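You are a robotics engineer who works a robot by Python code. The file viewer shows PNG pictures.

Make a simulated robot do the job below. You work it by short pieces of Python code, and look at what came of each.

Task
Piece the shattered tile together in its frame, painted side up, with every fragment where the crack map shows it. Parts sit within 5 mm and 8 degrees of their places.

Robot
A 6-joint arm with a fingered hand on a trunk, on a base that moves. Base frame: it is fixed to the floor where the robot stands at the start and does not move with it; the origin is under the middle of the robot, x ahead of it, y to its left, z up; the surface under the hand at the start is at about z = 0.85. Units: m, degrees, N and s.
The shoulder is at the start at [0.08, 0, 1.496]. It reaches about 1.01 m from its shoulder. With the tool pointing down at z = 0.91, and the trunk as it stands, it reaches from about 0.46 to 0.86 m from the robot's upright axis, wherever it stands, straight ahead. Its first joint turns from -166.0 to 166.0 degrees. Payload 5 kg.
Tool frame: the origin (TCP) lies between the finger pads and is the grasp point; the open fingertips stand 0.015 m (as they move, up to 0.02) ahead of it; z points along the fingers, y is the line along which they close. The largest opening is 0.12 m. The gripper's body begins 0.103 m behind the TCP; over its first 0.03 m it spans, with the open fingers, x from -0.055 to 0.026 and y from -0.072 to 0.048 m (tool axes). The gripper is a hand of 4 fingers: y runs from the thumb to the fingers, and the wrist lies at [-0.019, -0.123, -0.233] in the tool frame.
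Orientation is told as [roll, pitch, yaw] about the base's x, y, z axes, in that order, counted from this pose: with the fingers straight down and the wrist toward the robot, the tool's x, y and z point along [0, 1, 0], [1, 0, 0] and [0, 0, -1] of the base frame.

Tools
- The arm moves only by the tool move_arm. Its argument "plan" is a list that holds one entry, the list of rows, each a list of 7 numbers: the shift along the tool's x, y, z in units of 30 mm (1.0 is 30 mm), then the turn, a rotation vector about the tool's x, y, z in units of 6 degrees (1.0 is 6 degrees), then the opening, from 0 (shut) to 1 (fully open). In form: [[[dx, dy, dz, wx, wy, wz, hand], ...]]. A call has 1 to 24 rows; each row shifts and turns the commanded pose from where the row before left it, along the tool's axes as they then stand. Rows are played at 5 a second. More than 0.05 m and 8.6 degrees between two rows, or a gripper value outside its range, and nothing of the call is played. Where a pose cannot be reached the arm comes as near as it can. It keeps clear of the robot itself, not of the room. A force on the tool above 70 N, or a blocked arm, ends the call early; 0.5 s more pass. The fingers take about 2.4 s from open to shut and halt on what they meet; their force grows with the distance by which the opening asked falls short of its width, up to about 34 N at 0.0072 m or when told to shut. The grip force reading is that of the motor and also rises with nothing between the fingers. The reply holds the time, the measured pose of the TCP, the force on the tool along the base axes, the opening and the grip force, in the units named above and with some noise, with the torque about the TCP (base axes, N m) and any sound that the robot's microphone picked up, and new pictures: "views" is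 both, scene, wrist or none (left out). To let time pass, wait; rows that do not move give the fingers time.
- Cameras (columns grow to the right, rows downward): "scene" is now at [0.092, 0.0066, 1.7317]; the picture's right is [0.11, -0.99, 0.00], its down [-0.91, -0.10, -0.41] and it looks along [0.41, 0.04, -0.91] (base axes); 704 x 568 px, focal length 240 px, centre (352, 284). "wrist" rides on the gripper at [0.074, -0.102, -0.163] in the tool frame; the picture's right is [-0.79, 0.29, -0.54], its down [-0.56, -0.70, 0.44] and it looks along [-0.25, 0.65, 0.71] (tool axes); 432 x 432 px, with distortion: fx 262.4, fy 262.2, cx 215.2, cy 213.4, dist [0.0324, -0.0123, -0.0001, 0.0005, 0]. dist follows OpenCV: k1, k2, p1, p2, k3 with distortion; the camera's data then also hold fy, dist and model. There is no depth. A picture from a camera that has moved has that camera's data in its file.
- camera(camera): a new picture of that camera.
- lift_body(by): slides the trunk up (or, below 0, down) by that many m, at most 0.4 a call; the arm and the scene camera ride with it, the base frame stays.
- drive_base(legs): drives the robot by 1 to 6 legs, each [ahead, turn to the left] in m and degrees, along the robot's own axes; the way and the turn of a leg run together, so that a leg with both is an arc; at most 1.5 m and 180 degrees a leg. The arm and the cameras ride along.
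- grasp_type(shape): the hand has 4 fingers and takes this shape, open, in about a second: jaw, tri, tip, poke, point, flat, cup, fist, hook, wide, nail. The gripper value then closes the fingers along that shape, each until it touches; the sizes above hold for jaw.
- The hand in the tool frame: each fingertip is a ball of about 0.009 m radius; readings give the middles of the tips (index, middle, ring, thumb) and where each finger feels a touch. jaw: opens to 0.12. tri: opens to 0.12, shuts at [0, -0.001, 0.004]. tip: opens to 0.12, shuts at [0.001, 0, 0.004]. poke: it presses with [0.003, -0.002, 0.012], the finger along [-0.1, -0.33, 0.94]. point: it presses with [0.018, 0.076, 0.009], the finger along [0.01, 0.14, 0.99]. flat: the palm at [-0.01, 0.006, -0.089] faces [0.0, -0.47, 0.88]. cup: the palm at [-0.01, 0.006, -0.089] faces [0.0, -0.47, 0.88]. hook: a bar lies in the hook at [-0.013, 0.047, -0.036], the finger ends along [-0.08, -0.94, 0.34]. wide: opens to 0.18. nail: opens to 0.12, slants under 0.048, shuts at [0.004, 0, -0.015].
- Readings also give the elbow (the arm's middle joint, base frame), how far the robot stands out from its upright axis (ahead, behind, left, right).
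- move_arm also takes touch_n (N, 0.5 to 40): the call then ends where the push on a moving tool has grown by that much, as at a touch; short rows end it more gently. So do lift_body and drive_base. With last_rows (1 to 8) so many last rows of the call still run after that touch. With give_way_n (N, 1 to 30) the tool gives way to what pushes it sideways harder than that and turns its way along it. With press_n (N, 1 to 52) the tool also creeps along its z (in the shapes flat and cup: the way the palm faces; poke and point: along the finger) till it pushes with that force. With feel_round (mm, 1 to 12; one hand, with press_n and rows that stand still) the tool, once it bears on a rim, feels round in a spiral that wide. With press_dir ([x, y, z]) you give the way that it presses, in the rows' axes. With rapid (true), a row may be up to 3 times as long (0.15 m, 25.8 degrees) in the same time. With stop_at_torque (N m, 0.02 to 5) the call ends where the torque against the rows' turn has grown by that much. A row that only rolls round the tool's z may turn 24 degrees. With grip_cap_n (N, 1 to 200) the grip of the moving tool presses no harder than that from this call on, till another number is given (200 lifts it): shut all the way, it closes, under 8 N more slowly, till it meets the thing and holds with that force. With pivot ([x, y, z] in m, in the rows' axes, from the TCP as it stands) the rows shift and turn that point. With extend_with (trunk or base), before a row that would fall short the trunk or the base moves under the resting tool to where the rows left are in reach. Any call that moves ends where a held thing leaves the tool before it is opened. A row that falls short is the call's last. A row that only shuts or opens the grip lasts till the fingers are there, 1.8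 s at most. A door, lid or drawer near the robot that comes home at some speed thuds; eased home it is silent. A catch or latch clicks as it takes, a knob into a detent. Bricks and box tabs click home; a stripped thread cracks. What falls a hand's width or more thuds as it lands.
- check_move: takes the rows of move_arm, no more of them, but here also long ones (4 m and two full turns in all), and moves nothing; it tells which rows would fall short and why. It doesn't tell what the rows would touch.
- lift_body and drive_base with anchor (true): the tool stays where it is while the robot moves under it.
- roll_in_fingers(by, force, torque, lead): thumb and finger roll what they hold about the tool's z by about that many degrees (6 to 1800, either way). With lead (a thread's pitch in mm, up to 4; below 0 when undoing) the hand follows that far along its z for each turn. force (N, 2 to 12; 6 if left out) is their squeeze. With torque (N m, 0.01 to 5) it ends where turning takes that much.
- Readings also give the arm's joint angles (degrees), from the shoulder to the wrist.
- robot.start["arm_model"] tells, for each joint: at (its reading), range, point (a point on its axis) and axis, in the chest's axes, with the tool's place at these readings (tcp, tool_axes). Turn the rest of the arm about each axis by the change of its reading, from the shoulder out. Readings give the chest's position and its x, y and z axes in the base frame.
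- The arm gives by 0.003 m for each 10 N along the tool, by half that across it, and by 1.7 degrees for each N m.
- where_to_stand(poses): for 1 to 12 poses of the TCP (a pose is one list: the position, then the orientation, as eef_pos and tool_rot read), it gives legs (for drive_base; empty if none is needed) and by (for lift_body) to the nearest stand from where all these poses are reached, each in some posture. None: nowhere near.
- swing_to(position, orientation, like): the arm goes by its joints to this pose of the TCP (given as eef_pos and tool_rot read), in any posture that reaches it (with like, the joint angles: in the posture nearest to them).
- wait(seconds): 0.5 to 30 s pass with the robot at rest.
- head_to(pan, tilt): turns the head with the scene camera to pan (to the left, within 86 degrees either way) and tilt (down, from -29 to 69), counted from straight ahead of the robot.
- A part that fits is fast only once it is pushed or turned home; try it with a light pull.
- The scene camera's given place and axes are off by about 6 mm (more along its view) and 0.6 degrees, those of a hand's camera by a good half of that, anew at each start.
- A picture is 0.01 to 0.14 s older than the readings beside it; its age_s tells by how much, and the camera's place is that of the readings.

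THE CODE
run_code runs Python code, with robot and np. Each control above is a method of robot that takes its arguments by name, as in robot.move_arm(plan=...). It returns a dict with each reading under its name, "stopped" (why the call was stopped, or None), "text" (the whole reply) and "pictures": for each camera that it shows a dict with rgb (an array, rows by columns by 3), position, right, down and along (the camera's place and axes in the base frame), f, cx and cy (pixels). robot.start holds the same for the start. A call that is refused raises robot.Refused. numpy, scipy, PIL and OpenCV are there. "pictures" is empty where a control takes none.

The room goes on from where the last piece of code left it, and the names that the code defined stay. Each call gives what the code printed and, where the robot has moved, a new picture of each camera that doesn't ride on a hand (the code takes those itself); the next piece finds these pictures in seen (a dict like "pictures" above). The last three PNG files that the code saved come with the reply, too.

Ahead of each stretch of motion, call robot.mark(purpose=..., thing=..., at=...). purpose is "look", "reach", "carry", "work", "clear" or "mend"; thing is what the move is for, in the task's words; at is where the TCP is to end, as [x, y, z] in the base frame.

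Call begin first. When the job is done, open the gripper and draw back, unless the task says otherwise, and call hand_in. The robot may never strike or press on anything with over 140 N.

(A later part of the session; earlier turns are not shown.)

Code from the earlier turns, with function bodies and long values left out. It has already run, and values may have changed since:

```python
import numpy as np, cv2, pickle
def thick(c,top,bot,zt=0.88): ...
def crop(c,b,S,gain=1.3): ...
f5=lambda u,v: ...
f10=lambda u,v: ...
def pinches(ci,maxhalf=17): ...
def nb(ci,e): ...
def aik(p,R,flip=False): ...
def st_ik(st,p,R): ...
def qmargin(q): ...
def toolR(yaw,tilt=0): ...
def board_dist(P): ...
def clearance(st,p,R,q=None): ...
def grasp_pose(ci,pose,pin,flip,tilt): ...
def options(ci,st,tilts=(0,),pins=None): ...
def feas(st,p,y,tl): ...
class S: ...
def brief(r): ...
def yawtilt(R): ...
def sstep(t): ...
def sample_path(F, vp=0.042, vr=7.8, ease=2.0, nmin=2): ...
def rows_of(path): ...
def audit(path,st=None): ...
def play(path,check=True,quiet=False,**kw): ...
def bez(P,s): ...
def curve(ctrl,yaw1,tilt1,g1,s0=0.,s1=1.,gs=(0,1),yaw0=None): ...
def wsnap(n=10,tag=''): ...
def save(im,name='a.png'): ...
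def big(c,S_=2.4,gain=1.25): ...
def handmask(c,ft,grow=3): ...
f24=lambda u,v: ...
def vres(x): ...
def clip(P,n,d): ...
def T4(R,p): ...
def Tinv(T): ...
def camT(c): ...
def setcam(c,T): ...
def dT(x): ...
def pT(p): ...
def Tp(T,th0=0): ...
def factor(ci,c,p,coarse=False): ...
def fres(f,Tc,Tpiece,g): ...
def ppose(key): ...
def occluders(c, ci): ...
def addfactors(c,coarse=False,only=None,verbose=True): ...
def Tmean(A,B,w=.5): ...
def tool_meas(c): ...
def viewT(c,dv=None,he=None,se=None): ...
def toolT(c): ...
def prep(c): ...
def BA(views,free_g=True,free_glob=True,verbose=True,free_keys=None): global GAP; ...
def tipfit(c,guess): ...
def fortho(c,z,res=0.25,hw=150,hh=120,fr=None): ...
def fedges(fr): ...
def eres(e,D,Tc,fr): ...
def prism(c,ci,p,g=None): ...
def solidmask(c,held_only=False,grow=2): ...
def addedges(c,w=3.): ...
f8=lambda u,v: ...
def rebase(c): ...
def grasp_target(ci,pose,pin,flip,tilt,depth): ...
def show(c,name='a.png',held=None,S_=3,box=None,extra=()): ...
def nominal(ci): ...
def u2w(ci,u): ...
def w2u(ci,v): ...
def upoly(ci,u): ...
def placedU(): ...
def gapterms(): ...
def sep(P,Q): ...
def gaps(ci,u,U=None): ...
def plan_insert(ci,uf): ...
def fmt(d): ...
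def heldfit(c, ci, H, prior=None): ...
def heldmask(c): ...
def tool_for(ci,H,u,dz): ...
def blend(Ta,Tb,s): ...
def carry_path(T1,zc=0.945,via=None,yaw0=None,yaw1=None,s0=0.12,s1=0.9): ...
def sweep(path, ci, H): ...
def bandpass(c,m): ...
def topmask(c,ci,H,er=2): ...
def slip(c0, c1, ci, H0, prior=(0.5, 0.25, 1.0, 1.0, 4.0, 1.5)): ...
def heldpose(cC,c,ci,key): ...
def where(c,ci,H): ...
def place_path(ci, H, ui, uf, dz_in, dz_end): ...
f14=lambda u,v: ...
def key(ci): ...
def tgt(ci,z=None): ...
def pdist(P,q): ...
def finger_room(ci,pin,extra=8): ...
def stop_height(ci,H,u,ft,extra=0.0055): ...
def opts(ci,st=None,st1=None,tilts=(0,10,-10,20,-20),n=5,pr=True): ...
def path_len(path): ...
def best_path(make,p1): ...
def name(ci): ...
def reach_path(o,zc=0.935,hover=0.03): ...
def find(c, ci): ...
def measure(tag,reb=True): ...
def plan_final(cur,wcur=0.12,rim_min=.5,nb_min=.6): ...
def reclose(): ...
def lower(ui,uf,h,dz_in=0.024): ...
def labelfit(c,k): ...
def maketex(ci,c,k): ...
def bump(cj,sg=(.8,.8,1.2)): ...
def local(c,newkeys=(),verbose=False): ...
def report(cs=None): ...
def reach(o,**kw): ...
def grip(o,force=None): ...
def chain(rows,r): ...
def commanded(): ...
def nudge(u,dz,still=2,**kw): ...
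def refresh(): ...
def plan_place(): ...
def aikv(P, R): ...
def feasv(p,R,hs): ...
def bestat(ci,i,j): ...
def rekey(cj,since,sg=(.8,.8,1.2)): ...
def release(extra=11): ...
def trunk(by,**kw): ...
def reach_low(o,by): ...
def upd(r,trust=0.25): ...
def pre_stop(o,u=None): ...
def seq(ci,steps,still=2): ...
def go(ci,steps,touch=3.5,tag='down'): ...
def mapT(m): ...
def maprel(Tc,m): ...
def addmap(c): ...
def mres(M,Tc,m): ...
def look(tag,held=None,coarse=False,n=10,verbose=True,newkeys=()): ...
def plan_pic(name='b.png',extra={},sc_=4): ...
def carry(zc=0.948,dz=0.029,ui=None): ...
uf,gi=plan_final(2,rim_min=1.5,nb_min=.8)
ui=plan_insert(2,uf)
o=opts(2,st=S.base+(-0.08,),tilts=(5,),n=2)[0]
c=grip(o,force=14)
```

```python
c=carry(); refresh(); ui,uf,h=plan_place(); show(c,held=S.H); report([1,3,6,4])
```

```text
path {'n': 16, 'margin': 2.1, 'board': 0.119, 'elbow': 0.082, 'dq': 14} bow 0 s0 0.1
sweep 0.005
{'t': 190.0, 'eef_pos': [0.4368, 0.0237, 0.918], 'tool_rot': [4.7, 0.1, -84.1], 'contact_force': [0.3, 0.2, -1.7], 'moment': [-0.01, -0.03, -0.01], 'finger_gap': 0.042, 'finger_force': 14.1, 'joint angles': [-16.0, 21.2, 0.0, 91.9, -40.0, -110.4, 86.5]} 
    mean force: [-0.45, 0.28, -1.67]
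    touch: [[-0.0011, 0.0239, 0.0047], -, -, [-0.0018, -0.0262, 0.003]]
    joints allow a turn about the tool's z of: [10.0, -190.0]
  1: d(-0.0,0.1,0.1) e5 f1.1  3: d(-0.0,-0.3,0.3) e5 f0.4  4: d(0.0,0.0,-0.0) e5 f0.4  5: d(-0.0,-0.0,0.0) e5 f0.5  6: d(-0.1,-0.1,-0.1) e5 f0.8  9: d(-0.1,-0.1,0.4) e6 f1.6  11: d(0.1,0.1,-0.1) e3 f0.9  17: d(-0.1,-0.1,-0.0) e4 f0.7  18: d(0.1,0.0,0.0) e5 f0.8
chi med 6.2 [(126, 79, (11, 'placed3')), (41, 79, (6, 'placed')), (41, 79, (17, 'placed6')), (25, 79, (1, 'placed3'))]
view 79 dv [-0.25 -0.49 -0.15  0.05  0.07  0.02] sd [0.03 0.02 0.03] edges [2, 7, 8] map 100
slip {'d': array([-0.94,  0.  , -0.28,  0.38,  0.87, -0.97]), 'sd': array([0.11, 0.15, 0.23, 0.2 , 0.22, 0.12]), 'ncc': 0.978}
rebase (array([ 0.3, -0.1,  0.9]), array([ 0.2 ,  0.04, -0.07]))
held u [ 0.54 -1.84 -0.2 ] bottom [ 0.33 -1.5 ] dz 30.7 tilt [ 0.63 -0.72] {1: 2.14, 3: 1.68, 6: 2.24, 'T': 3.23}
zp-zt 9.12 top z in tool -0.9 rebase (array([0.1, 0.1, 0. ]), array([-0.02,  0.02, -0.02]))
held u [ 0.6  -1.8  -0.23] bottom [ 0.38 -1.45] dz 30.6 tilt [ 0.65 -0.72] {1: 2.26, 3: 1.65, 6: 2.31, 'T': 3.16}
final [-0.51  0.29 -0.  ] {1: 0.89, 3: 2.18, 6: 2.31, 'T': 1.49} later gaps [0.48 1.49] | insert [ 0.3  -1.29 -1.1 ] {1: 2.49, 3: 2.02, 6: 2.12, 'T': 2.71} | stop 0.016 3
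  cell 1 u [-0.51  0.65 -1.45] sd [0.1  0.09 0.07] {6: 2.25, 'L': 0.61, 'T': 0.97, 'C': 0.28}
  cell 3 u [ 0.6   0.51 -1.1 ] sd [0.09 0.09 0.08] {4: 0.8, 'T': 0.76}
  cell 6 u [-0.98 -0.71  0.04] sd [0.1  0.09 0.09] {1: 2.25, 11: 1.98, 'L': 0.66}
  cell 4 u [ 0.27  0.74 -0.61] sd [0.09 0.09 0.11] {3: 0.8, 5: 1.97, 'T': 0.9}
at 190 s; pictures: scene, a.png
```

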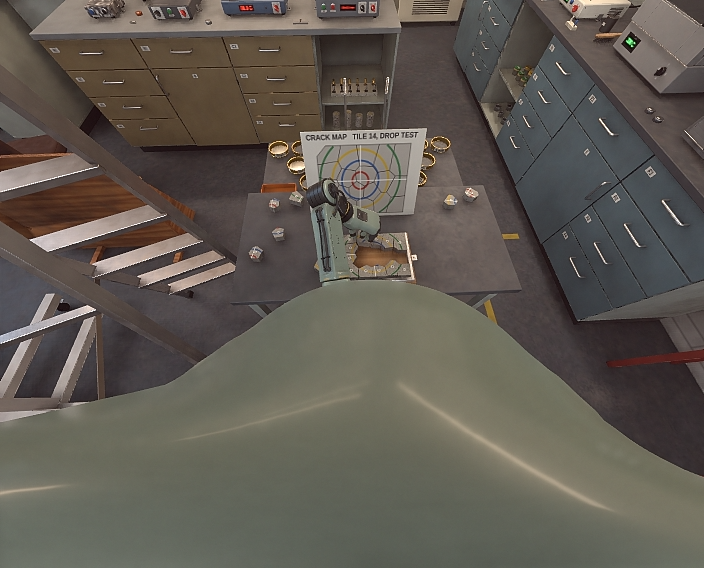

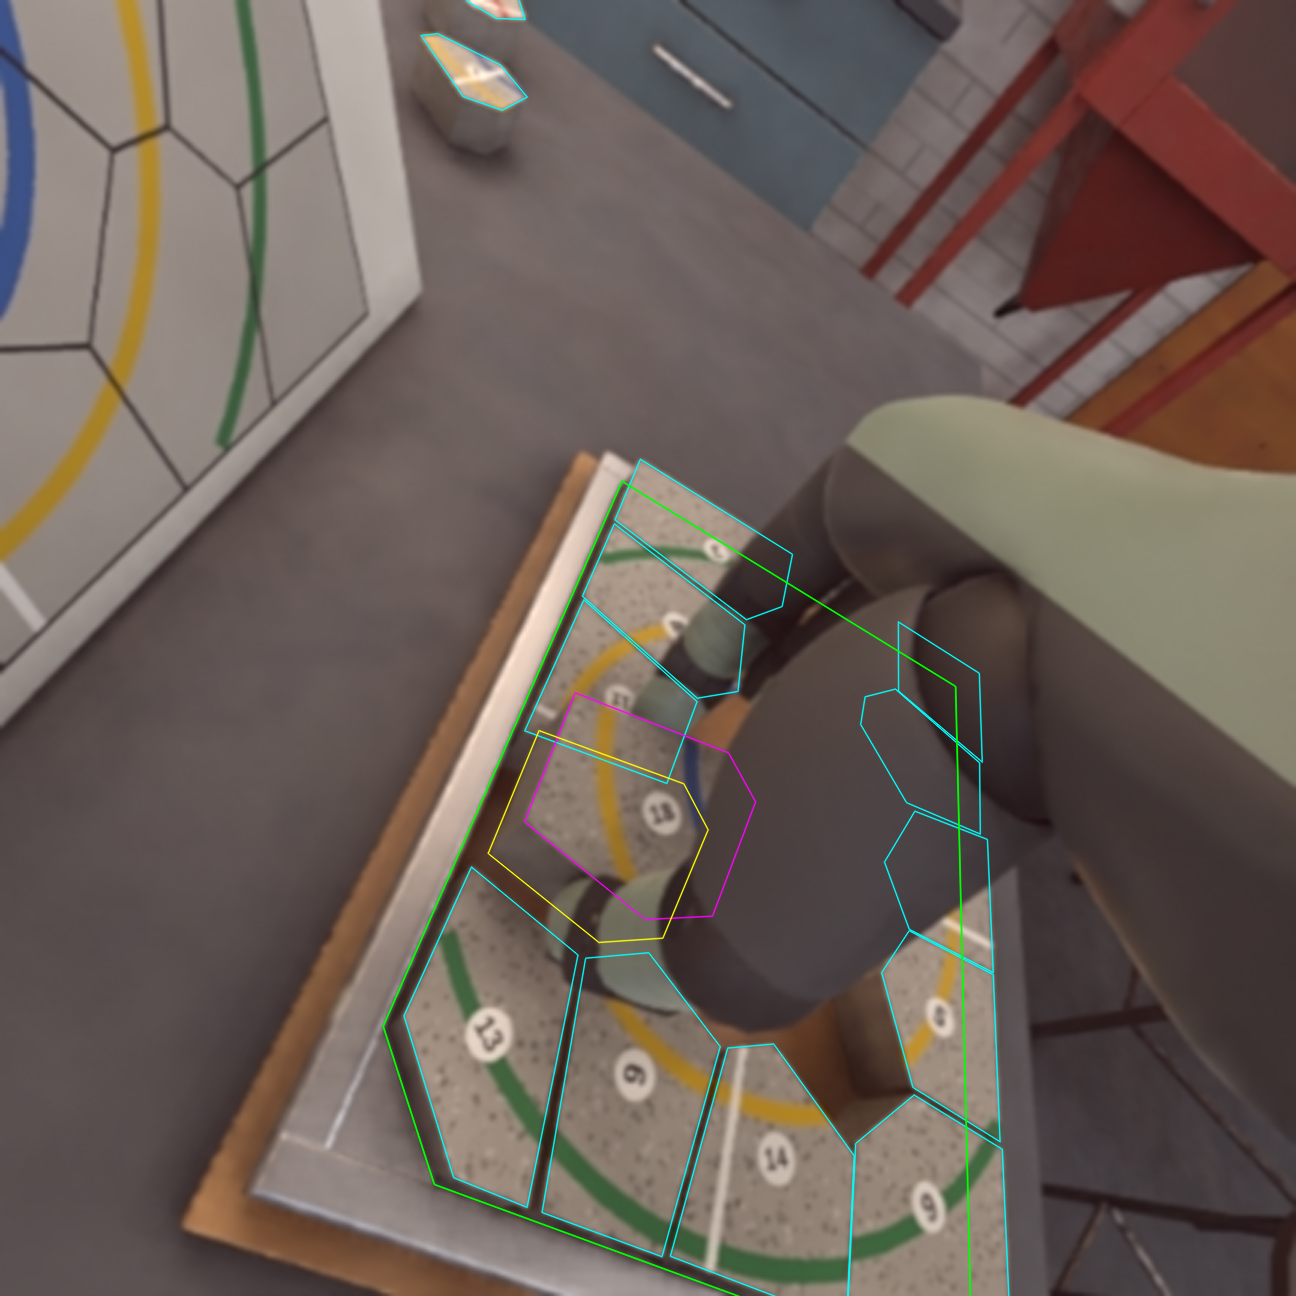

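```python
uf2=np.array([-0.2,0.3,-0.2]); print(fmt(gaps(2,uf2)))
c=lower(np.array([0.3,-1.3,-0.8]),uf2,0.0157); show(c,held=S.H)
```

```text
{1: 1.26, 3: 1.95, 6: 2.55, 'T': 1.41}
{'t': 191.4, 'eef_pos': [0.4397, 0.0245, 0.9014], 'tool_rot': [4.0, -0.6, -84.0], 'contact_force': [0.7, 0.3, 0.5], 'moment': [0.04, -0.01, 0.02], 'finger_gap': 0.0422, 'finger_force': 13.2, 'joint angles': [-16.4, 21.4, 0.0, 88.6, -40.2, -108.9, 87.9]} 
    mean force: [0.09, 0.22, -1.05]
    touch: [[-0.0009, 0.0233, 0.0052], -, -, [-0.0018, -0.0261, 0.0037]]
    joints allow a turn about the tool's z of: [10.0, -190.0]
dev [ 0.9 -0.7 -0.6]
  1: d(-0.1,0.1,0.0) e5 f0.9  3: d(0.0,-0.2,-0.1) e6 f0.5  4: d(0.0,0.1,-0.1) e4 f0.5  5: d(0.0,0.1,-0.2) e4 f0.5  6: d(0.0,-0.0,-0.1) e4 f0.6  9: d(-0.1,-0.1,-0.2) e5 f1.7  11: d(-0.0,0.0,-0.1) e3 f0.9  17: d(0.0,0.0,-0.0) e4 f0.7  18: d(0.0,0.0,0.2) e5 f0.9
chi med 5.0 [(22, 79, (1, 'placed3')), (21, 80, (6, 'placed')), (20, 79, (17, 'placed6')), (19, 80, (17, 'placed6'))]
view 80 dv [-0.   -0.85 -0.78 -0.04 -0.    0.02] sd [0.02 0.01 0.02] edges [7, 8] map 94
slip {'d': array([-0.95, -0.03, -0.33,  0.42,  1.02, -1.  ]), 'sd': array([0.12, 0.16, 0.24, 0.21, 0.23, 0.12]), 'ncc': 0.975}
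held u [-1.09  0.61 -0.11] bottom [-1.02  0.64] dz 15.8 tilt [-0.14 -0.09] {1: 0.35, 3: 2.68, 6: 1.98, 'T': 1.1}
at 191 s; pictures: scene, a.png
```

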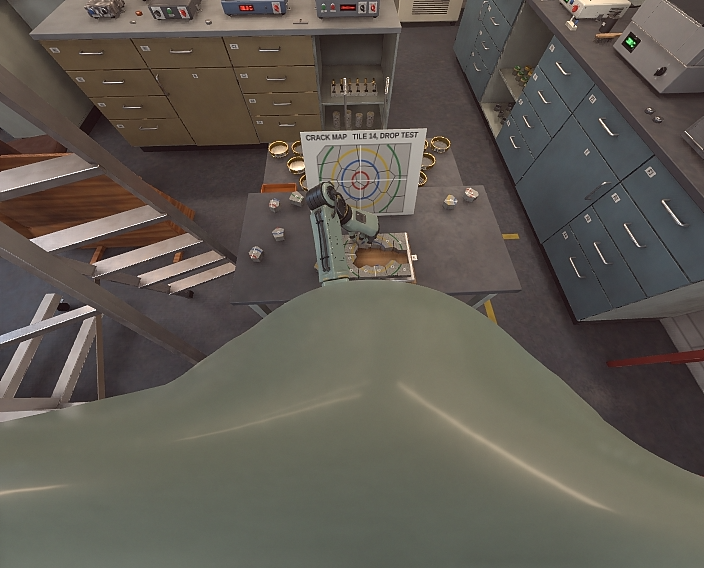

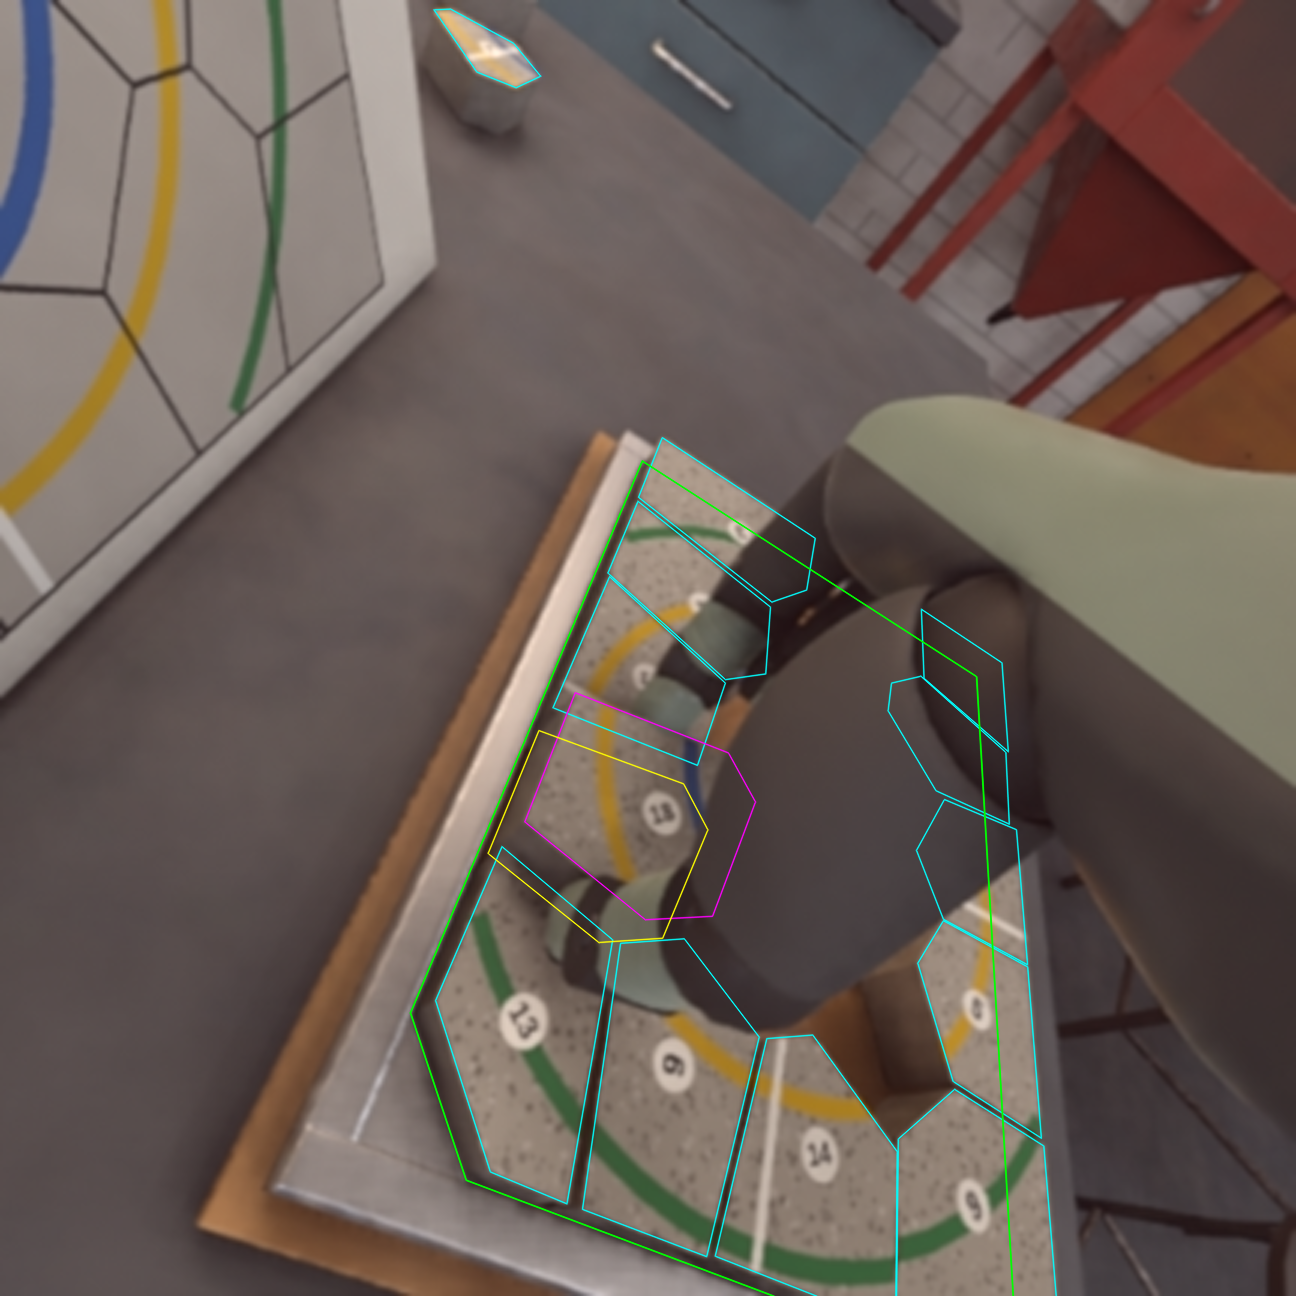

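```python
c=release(); show(c)
```

```text
{'t': 192.9, 'eef_pos': [0.4397, 0.0243, 0.9015], 'tool_rot': [4.0, -0.7, -84.0], 'contact_force': [-0.8, 0.1, -0.3], 'moment': [0.03, 0.02, -0.01], 'finger_gap': 0.0603, 'finger_force': 0.0, 'joint angles': [-16.4, 21.4, 0.0, 88.6, -40.3, -108.9, 87.9]} 
    mean force: [-0.14, -0.31, -0.06]
    joints allow a turn about the tool's z of: [10.0, -190.0]
  1: d(0.0,0.0,0.0) e6 f0.9  2: d(-0.0,0.0,0.0) e5 f0.8  3: d(-0.0,0.0,-0.0) e6 f0.6  4: d(-0.0,0.0,-0.0) e4 f0.4  5: d(-0.1,0.1,-0.3) e5 f0.5  6: d(0.0,0.0,-0.0) e5 f0.6  9: d(0.0,-0.1,-0.0) e6 f1.7  11: d(0.0,0.0,-0.0) e3 f0.9  17: d(-0.0,-0.0,0.0) e4 f0.7  18: d(0.0,0.1,0.2) e5 f0.9
chi med 3.9 [(23, 79, (1, 'placed3')), (20, 80, (17, 'placed6')), (20, 79, (17, 'placed6')), (19, 80, (6, 'placed'))]
view 81 dv [ 0.06 -0.85 -0.83  0.01 -0.01  0.05] sd [0.05 0.02 0.02] edges [7, 8] map 94
fit shift on release [0.69 0.23 0.19]
  cell 2 u [-0.4   0.84  0.08] sd [0.05 0.04 0.11] {1: 1.78, 3: 1.86, 6: 2.57, 'T': 0.92}
  cell 6 u [-0.94 -0.67 -0.18] sd [0.06 0.03 0.13] {1: 3.08, 2: 2.57, 11: 2.06, 'L': 0.66}
  cell 3 u [ 0.51  0.65 -1.16] sd [0.05 0.06 0.12] {2: 1.86, 4: 0.86, 'T': 0.6}
  cell 1 u [-0.81  0.96 -0.17] sd [0.06 0.03 0.09] {2: 1.78, 6: 3.08, 'L': 0.78, 'T': 0.8, 'C': 0.38}
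at 193 s; pictures: scene, a.png
```

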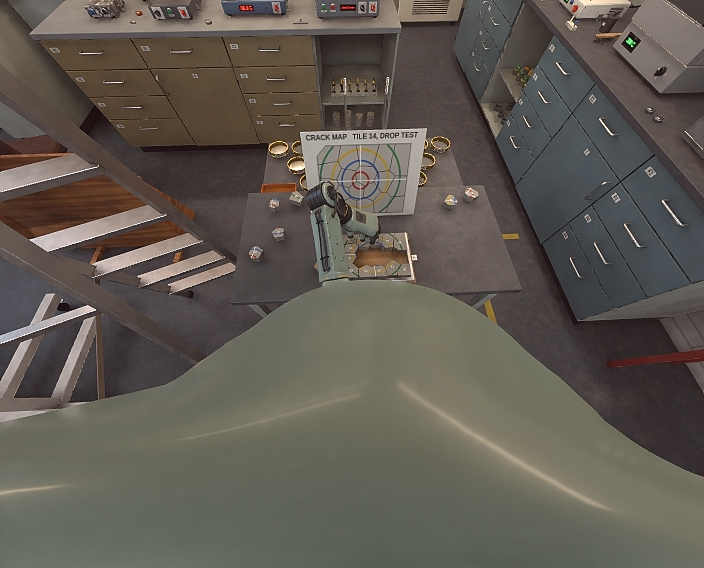

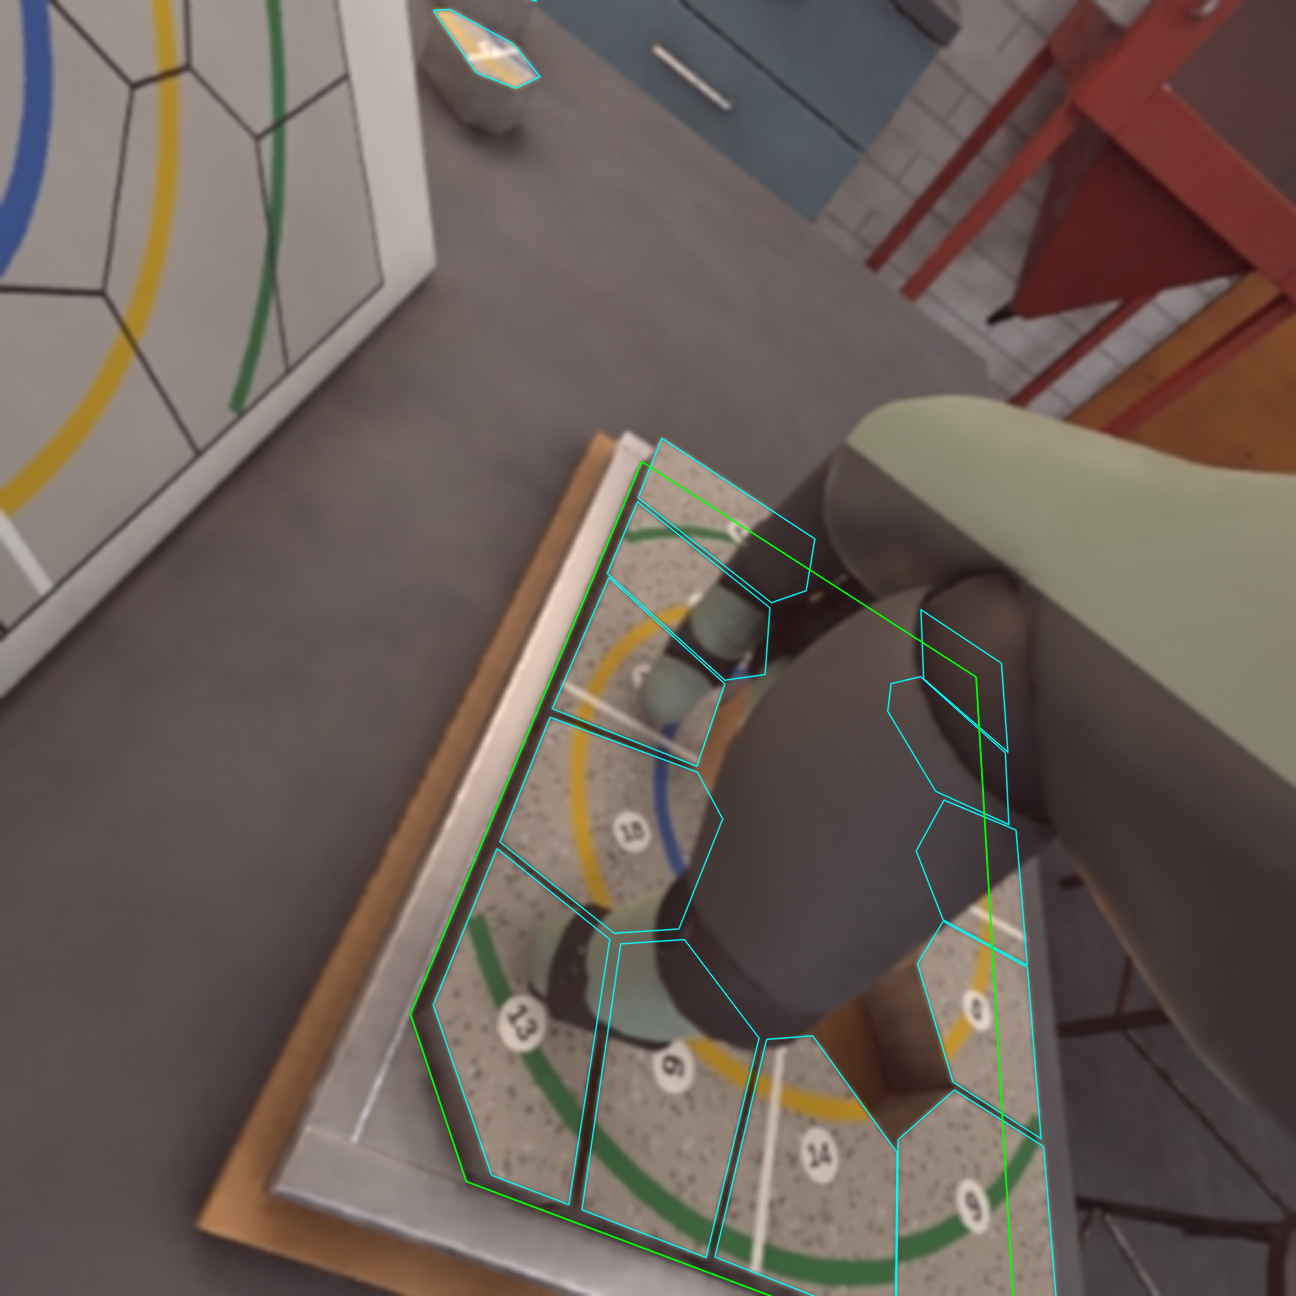

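```python
o=opts(12,n=3)[0]; c=reach(o); show(c); print(find(c,12))
```

```text
12 0 c2.6 nb[17, 7] dev15 off3 mg8 w42 tl0 -17>-22 m13,11 board0.172 room0.173
12 1 c2.7 nb[17, 7] dev15 off3 mg8 w42 tl5 -17>-22 m11,9 board0.174 room0.173
12 2 c2.7 nb[17, 7] dev15 off3 mg8 w42 tl-5 -17>-22 m16,12 board0.171 room0.173
path {'n': 13, 'margin': 2.5, 'board': 0.122, 'elbow': 0.044, 'dq': 7} bow 0 s0 0.05
  10: d(0.0,-0.0,0.2) e5 f0.9  12: d(0.0,-0.0,0.0) e5 f1.0  14: d(-0.1,0.0,0.1) e4 f0.5  17: d(-0.0,-0.1,-0.0) e4 f0.4  18: d(0.0,0.0,0.1) e5 f0.7  19: d(-0.1,0.1,-0.2) e5 f0.8
chi med 4.2 [(23, 79, (1, 'placed3')), (20, 80, (17, 'placed6')), (20, 79, (17, 'placed6')), (20, 81, (17, 'placed6'))]
view 82 dv [-0.33  0.03 -0.13 -0.07 -0.08  0.06] sd [0.07 0.04 0.04] edges [5] map 335
rebase (array([ 0.1, -0.1, -1.3]), array([-0.18, -0.15, -0.33]))
True
at 196 s; pictures: scene, a.png
```

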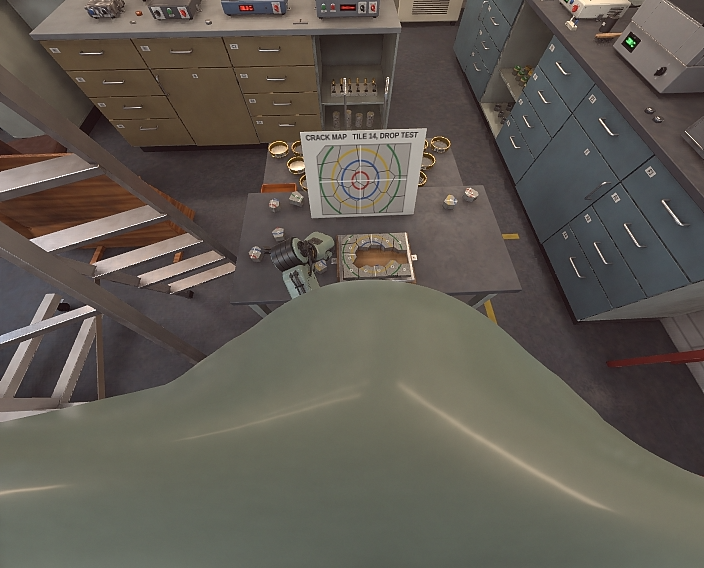

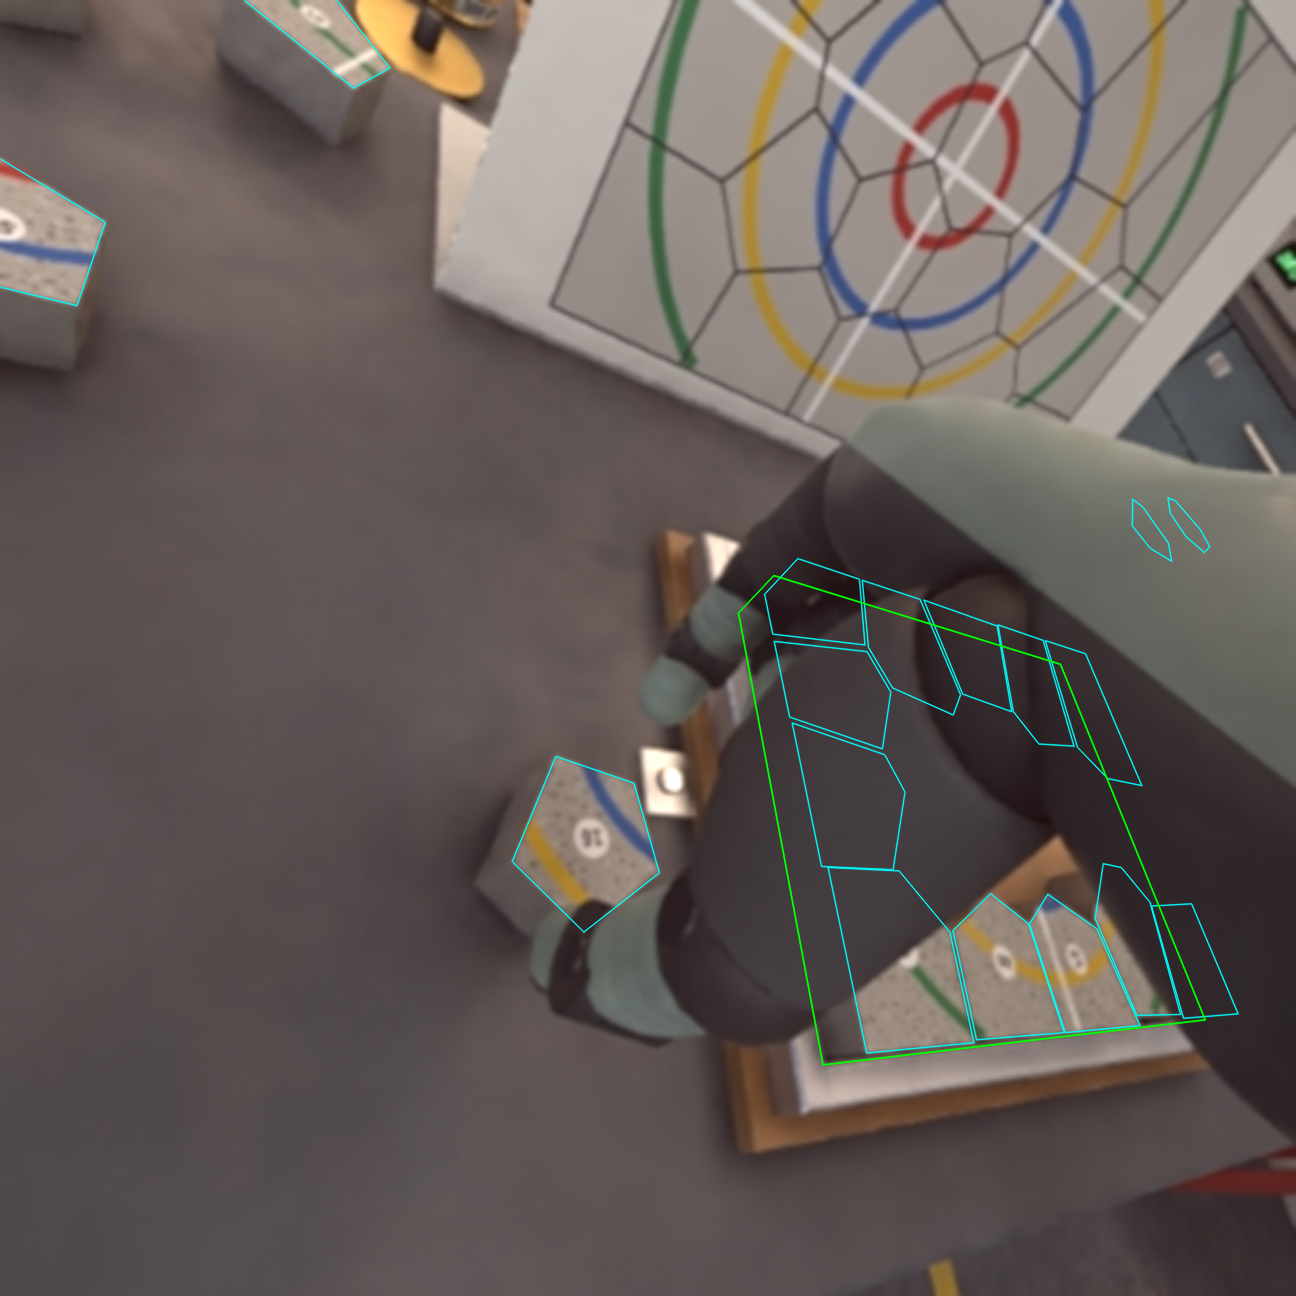

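```python
print(np.round(S.r['fingertips'],3).tolist())
c=grip(o,force=14); show(c,held=S.H); ui,uf,h=plan_place(); report([11,17,18,19])
```

```text
[[0.0, 0.037, 0.005], [-0.012, -0.005, -0.056], [-0.032, -0.008, -0.065], [-0.001, -0.039, 0.004]]
texture 0.99
grasp error mm [-0.8  0.6  1.1]
{'t': 199.3, 'eef_pos': [0.3205, 0.1724, 0.8797], 'tool_rot': [-0.1, 0.3, -16.8], 'contact_force': [0.1, 0.4, -0.6], 'moment': [-0.01, 0.02, 0.03], 'finger_gap': 0.0367, 'finger_force': 13.3, 'joint angles': [-31.9, -0.8, 0.0, 115.2, -26.8, -88.4, 43.3]} 
    mean force: [0.07, 0.02, 0.16]
    touch: [[-0.001, 0.0201, 0.0049], -, -, [-0.0028, -0.0221, 0.0032]]
    joints allow a turn about the tool's z of: [50.0, -130.0]
closure {'d': array([-1.5 , -0.05, -0.01, -0.06,  0.  , -0.  ]), 'sd': array([0.04, 0.05, 0.05, 0.24, 0.02, 0.02]), 'e': 3.6, 'frac': np.float64(0.78)} w 42.3 top z in tool 1.4
final [ 0.59  0.26 -0.55] {11: 1.46, 17: 0.78, 18: 2.46} later gaps [0.49 1.6 ] | insert [ 2.85  1.64 -0.54] {11: 2.68, 17: 3.38, 18: 2.75} | stop 0.0129 17
  cell 11 u [-0.5  -1.4  -0.35] sd [0.04 0.03 0.05] {6: 2.06, 17: 0.21, 'L': 1.0}
  cell 17 u [ 1.95 -0.22 -0.55] sd [0.1  0.11 0.06] {11: 0.21, 18: 1.63, 'L': 3.35, 'B': 1.32}
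  cell 18 u [ 2.25 -0.15 -0.85] sd [0.09 0.1  0.13] {17: 1.63, 19: 0.48, 'B': 1.29}
  cell 19 u [ 1.37 -0.72 -0.48] sd [0.08 0.09 0.04] {15: 1.12, 18: 0.48, 'B': 0.83}
at 199 s; pictures: scene, a.png
```

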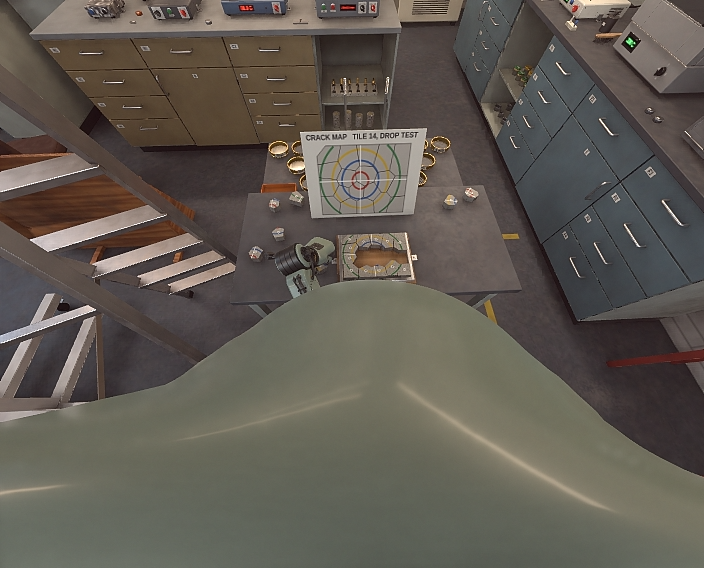

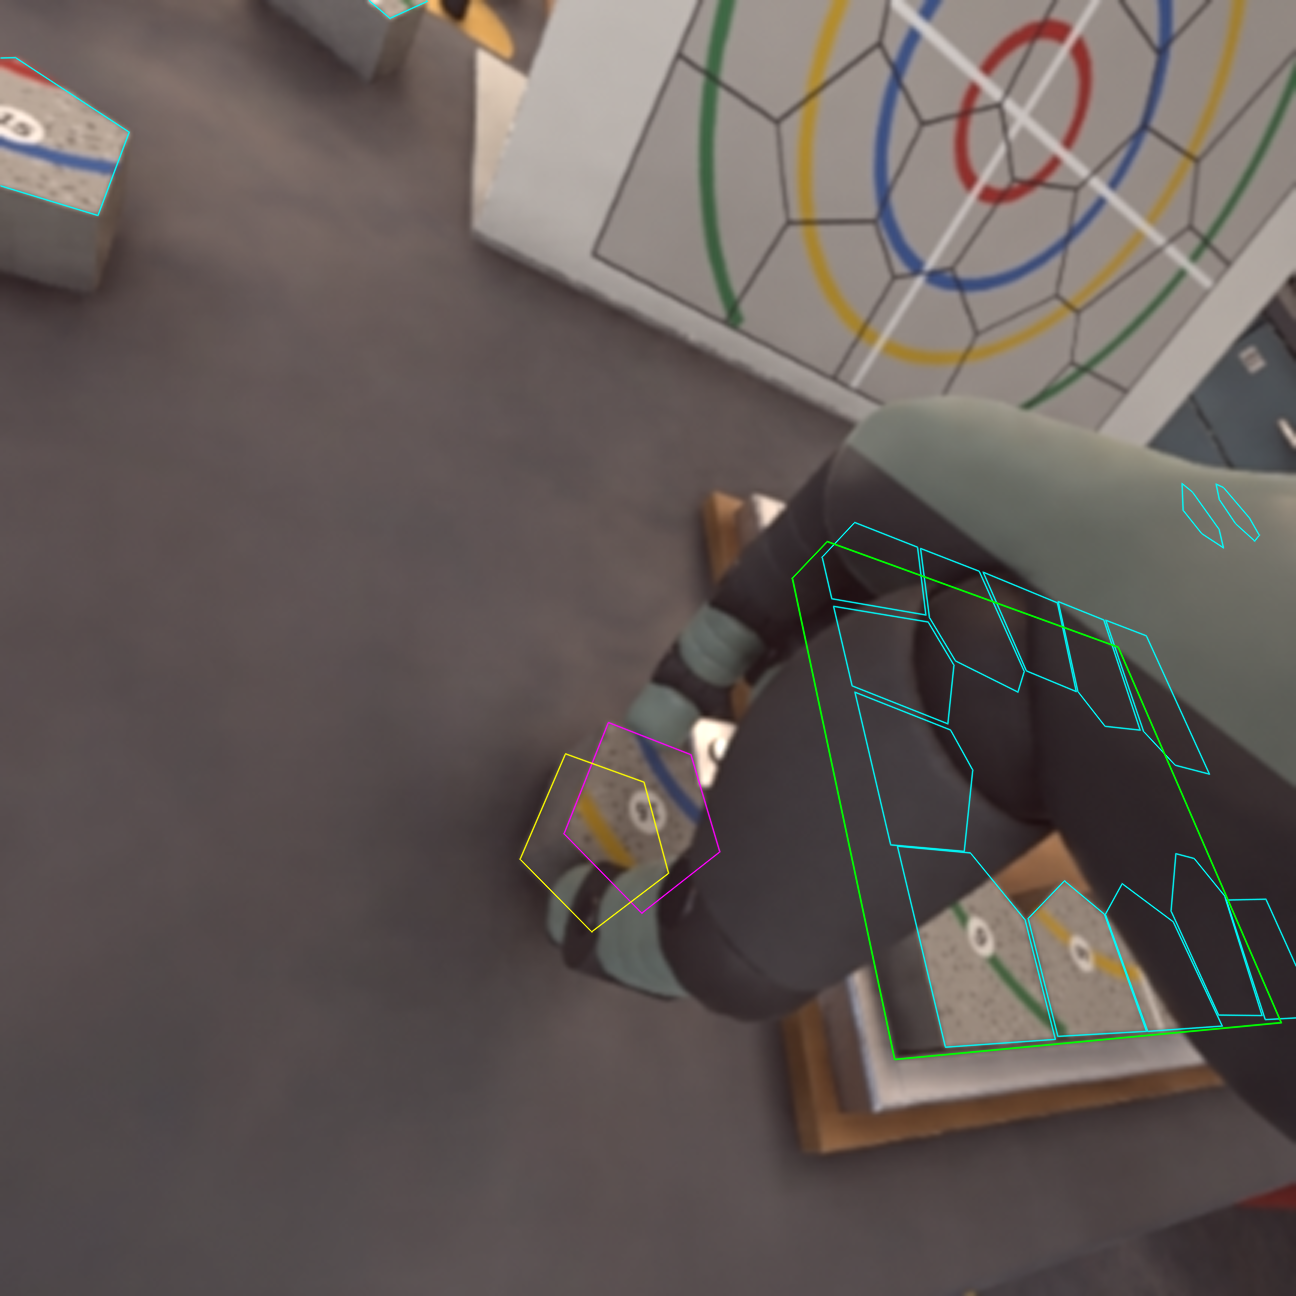

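```python
c=carry(); refresh(); ui,uf,h=plan_place(); show(c,held=S.H)
```

```text
path {'n': 9, 'margin': 12.9, 'board': 0.175, 'elbow': 0.043, 'dq': 5} bow 0 s0 0.1
sweep 0.005
{'t': 201.8, 'eef_pos': [0.3452, 0.03, 0.9175], 'tool_rot': [0.1, 0.4, -23.2], 'contact_force': [0.1, 0.0, -0.1], 'moment': [0.04, 0.02, -0.01], 'finger_gap': 0.0358, 'finger_force': 13.8, 'joint angles': [-10.3, -1.8, 0.0, 122.9, -19.2, -89.2, 28.2]} 
    mean force: [0.45, -0.22, -1.07]
    touch: [[0.0004, 0.0206, 0.0052], -, -, [-0.0006, -0.0223, 0.0037]]
    joints allow a turn about the tool's z of: [50.0, -110.0]
  1: d(0.0,-0.0,-0.0) e4 f0.9  2: d(-0.0,0.0,0.1) e5 f0.9  3: d(0.0,0.1,0.1) e11 f0.4  6: d(0.0,0.0,0.1) e4 f1.0  11: d(-0.0,-0.0,0.1) e4 f1.0  16: d(-0.1,-0.0,-0.5) e7 f0.4  17: d(0.0,-0.0,-0.1) e4 f1.0  18:BAD d(-4.3,-1.4,-17.9) e13 f0.4
chi med 3.0 [(39, 85, (11, 'placed4')), (22, 85, 'map'), (21, 85, (6, 'placed3')), (21, 81, (17, 'placed6'))]
view 85 dv [ 1.55  0.47 -0.12 -0.07  0.02 -0.09] sd [0.03 0.03 0.07] edges [5, 7, 8] map 225
slip {'d': array([ 0.33, -0.09,  0.03,  1.12,  0.06, -0.46]), 'sd': array([0.13, 0.19, 0.3 , 0.23, 0.33, 0.22]), 'ncc': 0.989}
rebase (array([-0.3,  0.3, -0.3]), array([ 0.13, -0.07,  0.16]))
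held u [2.54 1.27 0.09] bottom [2.2  0.92] dz 28.6 tilt [0.66 0.95] {11: 2.43, 17: 2.28, 18: 2.2}
zp-zt 9.12 top z in tool 1.4 rebase (array([-0. , -0.1, -0.1]), array([ 0., -0.,  0.]))
held u [2.63 1.27 0.09] bottom [2.29 0.92] dz 28.6 tilt [0.66 0.95] {11: 2.44, 17: 2.29, 18: 2.21}
final [ 0.66  0.25 -0.55] {11: 1.42, 17: 0.78, 18: 2.49} later gaps [0.49 1.59] | insert [ 2.94  1.62 -0.52] {11: 2.67, 17: 3.38, 18: 2.75} | stop 0.0136 17
at 202 s; pictures: scene, a.png
```

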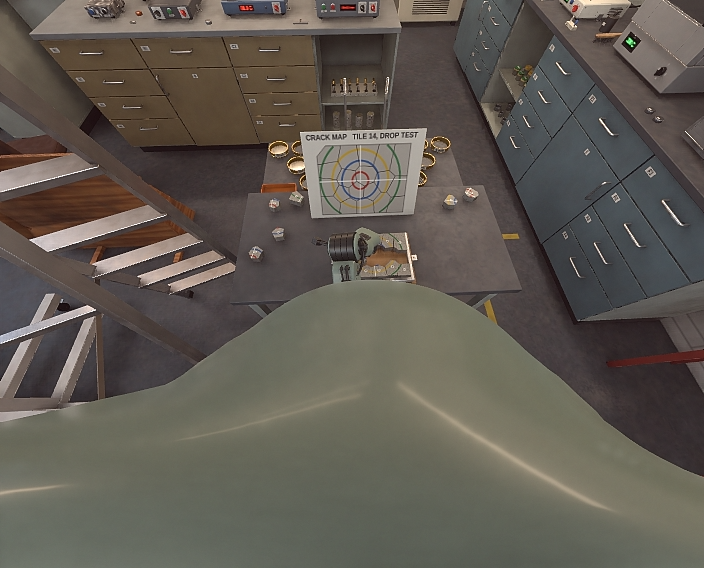

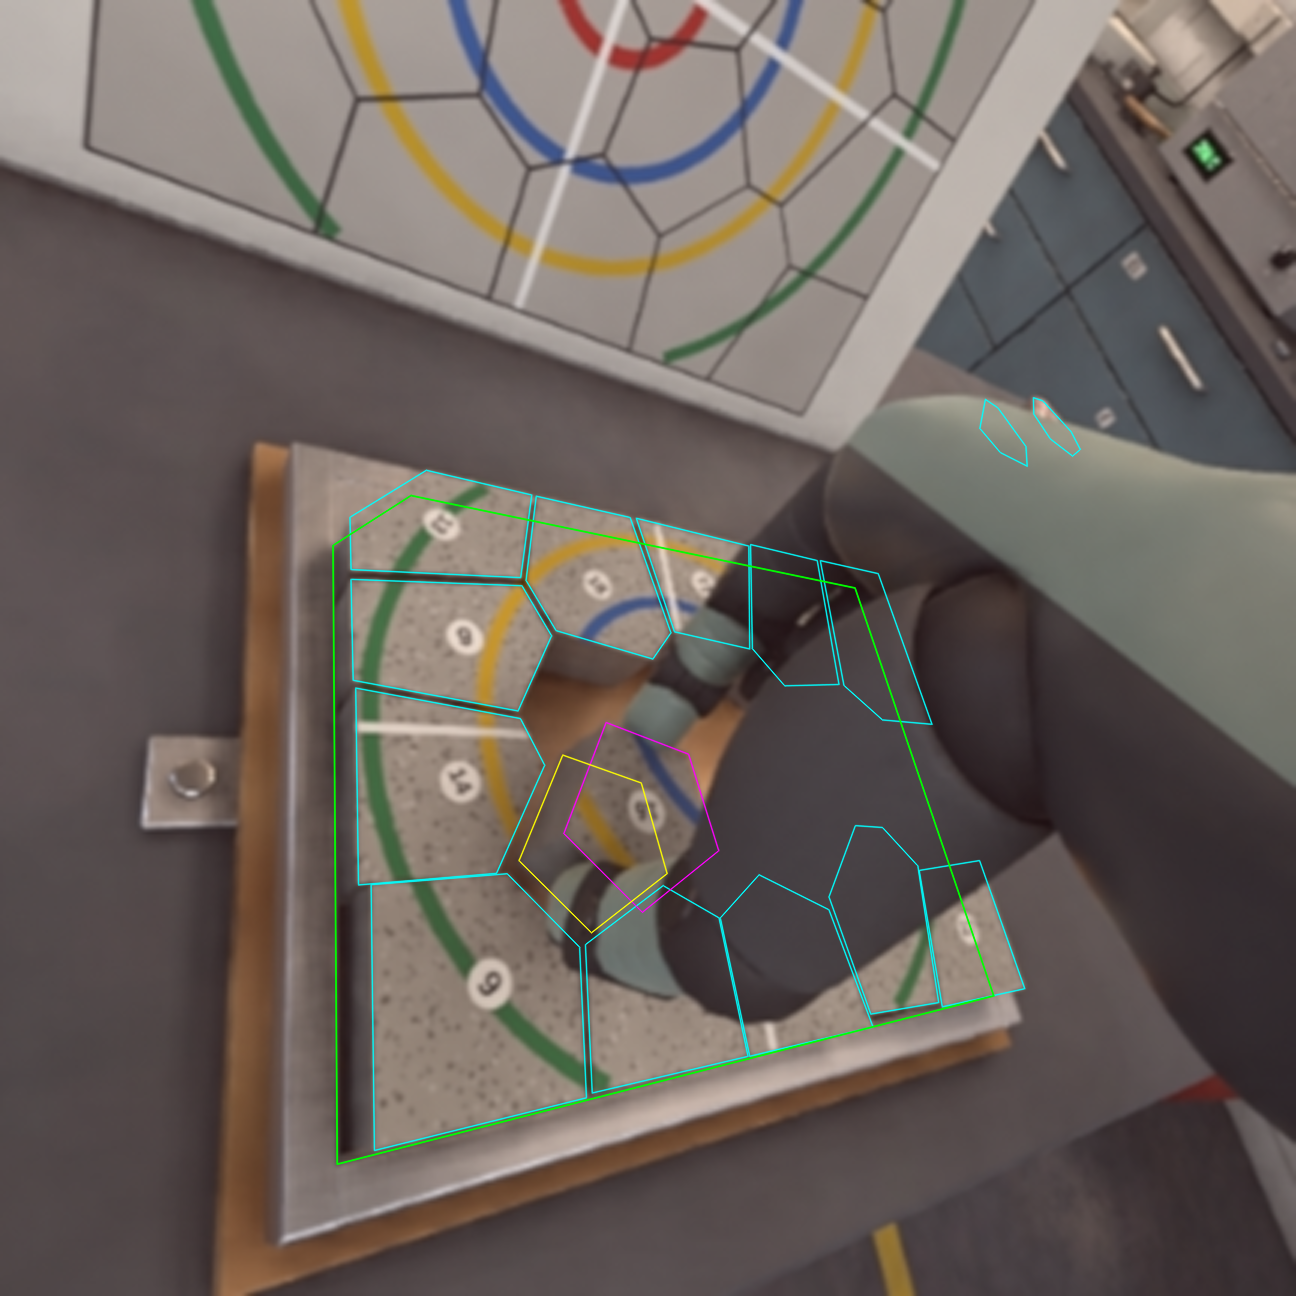

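```python
uf2=np.array([-0.1,-0.6,-0.5]); print(fmt(gaps(12,uf2)))
c=lower(ui,uf2,0.0134); show(c,held=S.H)
```

```text
{11: 1.23, 17: -0.37, 18: 2.02}
{'t': 203.2, 'eef_pos': [0.345, 0.0331, 0.9027], 'tool_rot': [-0.2, -1.1, -23.5], 'contact_force': [-0.2, -0.7, 0.2], 'moment': [-0.01, -0.01, 0.01], 'finger_gap': 0.0358, 'finger_force': 13.6, 'joint angles': [-11.7, -3.3, 0.0, 121.3, -21.1, -85.9, 30.6]} 
    mean force: [0.03, -0.04, -0.97]
    touch: [[-0.0001, 0.0197, 0.0052], -, -, [-0.0012, -0.0236, 0.0044]]
    joints allow a turn about the tool's z of: [50.0, -110.0]
dev [ 1.6 -0.7  0.7]
  1: d(0.0,-0.0,0.0) e4 f0.9  2: d(0.0,0.0,0.0) e5 f0.9  3: d(-0.0,0.0,-0.0) e9 f0.3  6: d(0.1,-0.0,0.0) e4 f1.0  11: d(-0.0,-0.0,0.0) e4 f0.9  16: d(-0.0,-0.1,-0.1) e7 f0.4  17: d(-0.0,0.0,-0.1) e5 f0.9
chi med 3.6 [(40, 86, (11, 'placed4')), (36, 85, (11, 'placed4')), (22, 86, (6, 'placed3')), (22, 81, (17, 'placed6'))]
view 86 dv [ 0.77  0.25  0.05  0.02 -0.03  0.01] sd [0.02 0.03 0.06] edges [5, 7, 8] map 211
slip {'d': array([ 0.37, -0.17, -0.08,  0.95,  0.26, -0.58]), 'sd': array([0.14, 0.19, 0.3 , 0.23, 0.33, 0.22]), 'ncc': 0.99}
held u [ 0.04  0.62 -0.29] bottom [0.1  0.79] dz 13.8 tilt [-0.09 -0.42] {11: 0.72, 17: 0.68, 18: 3.14}
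at 203 s; pictures: scene, a.png
```

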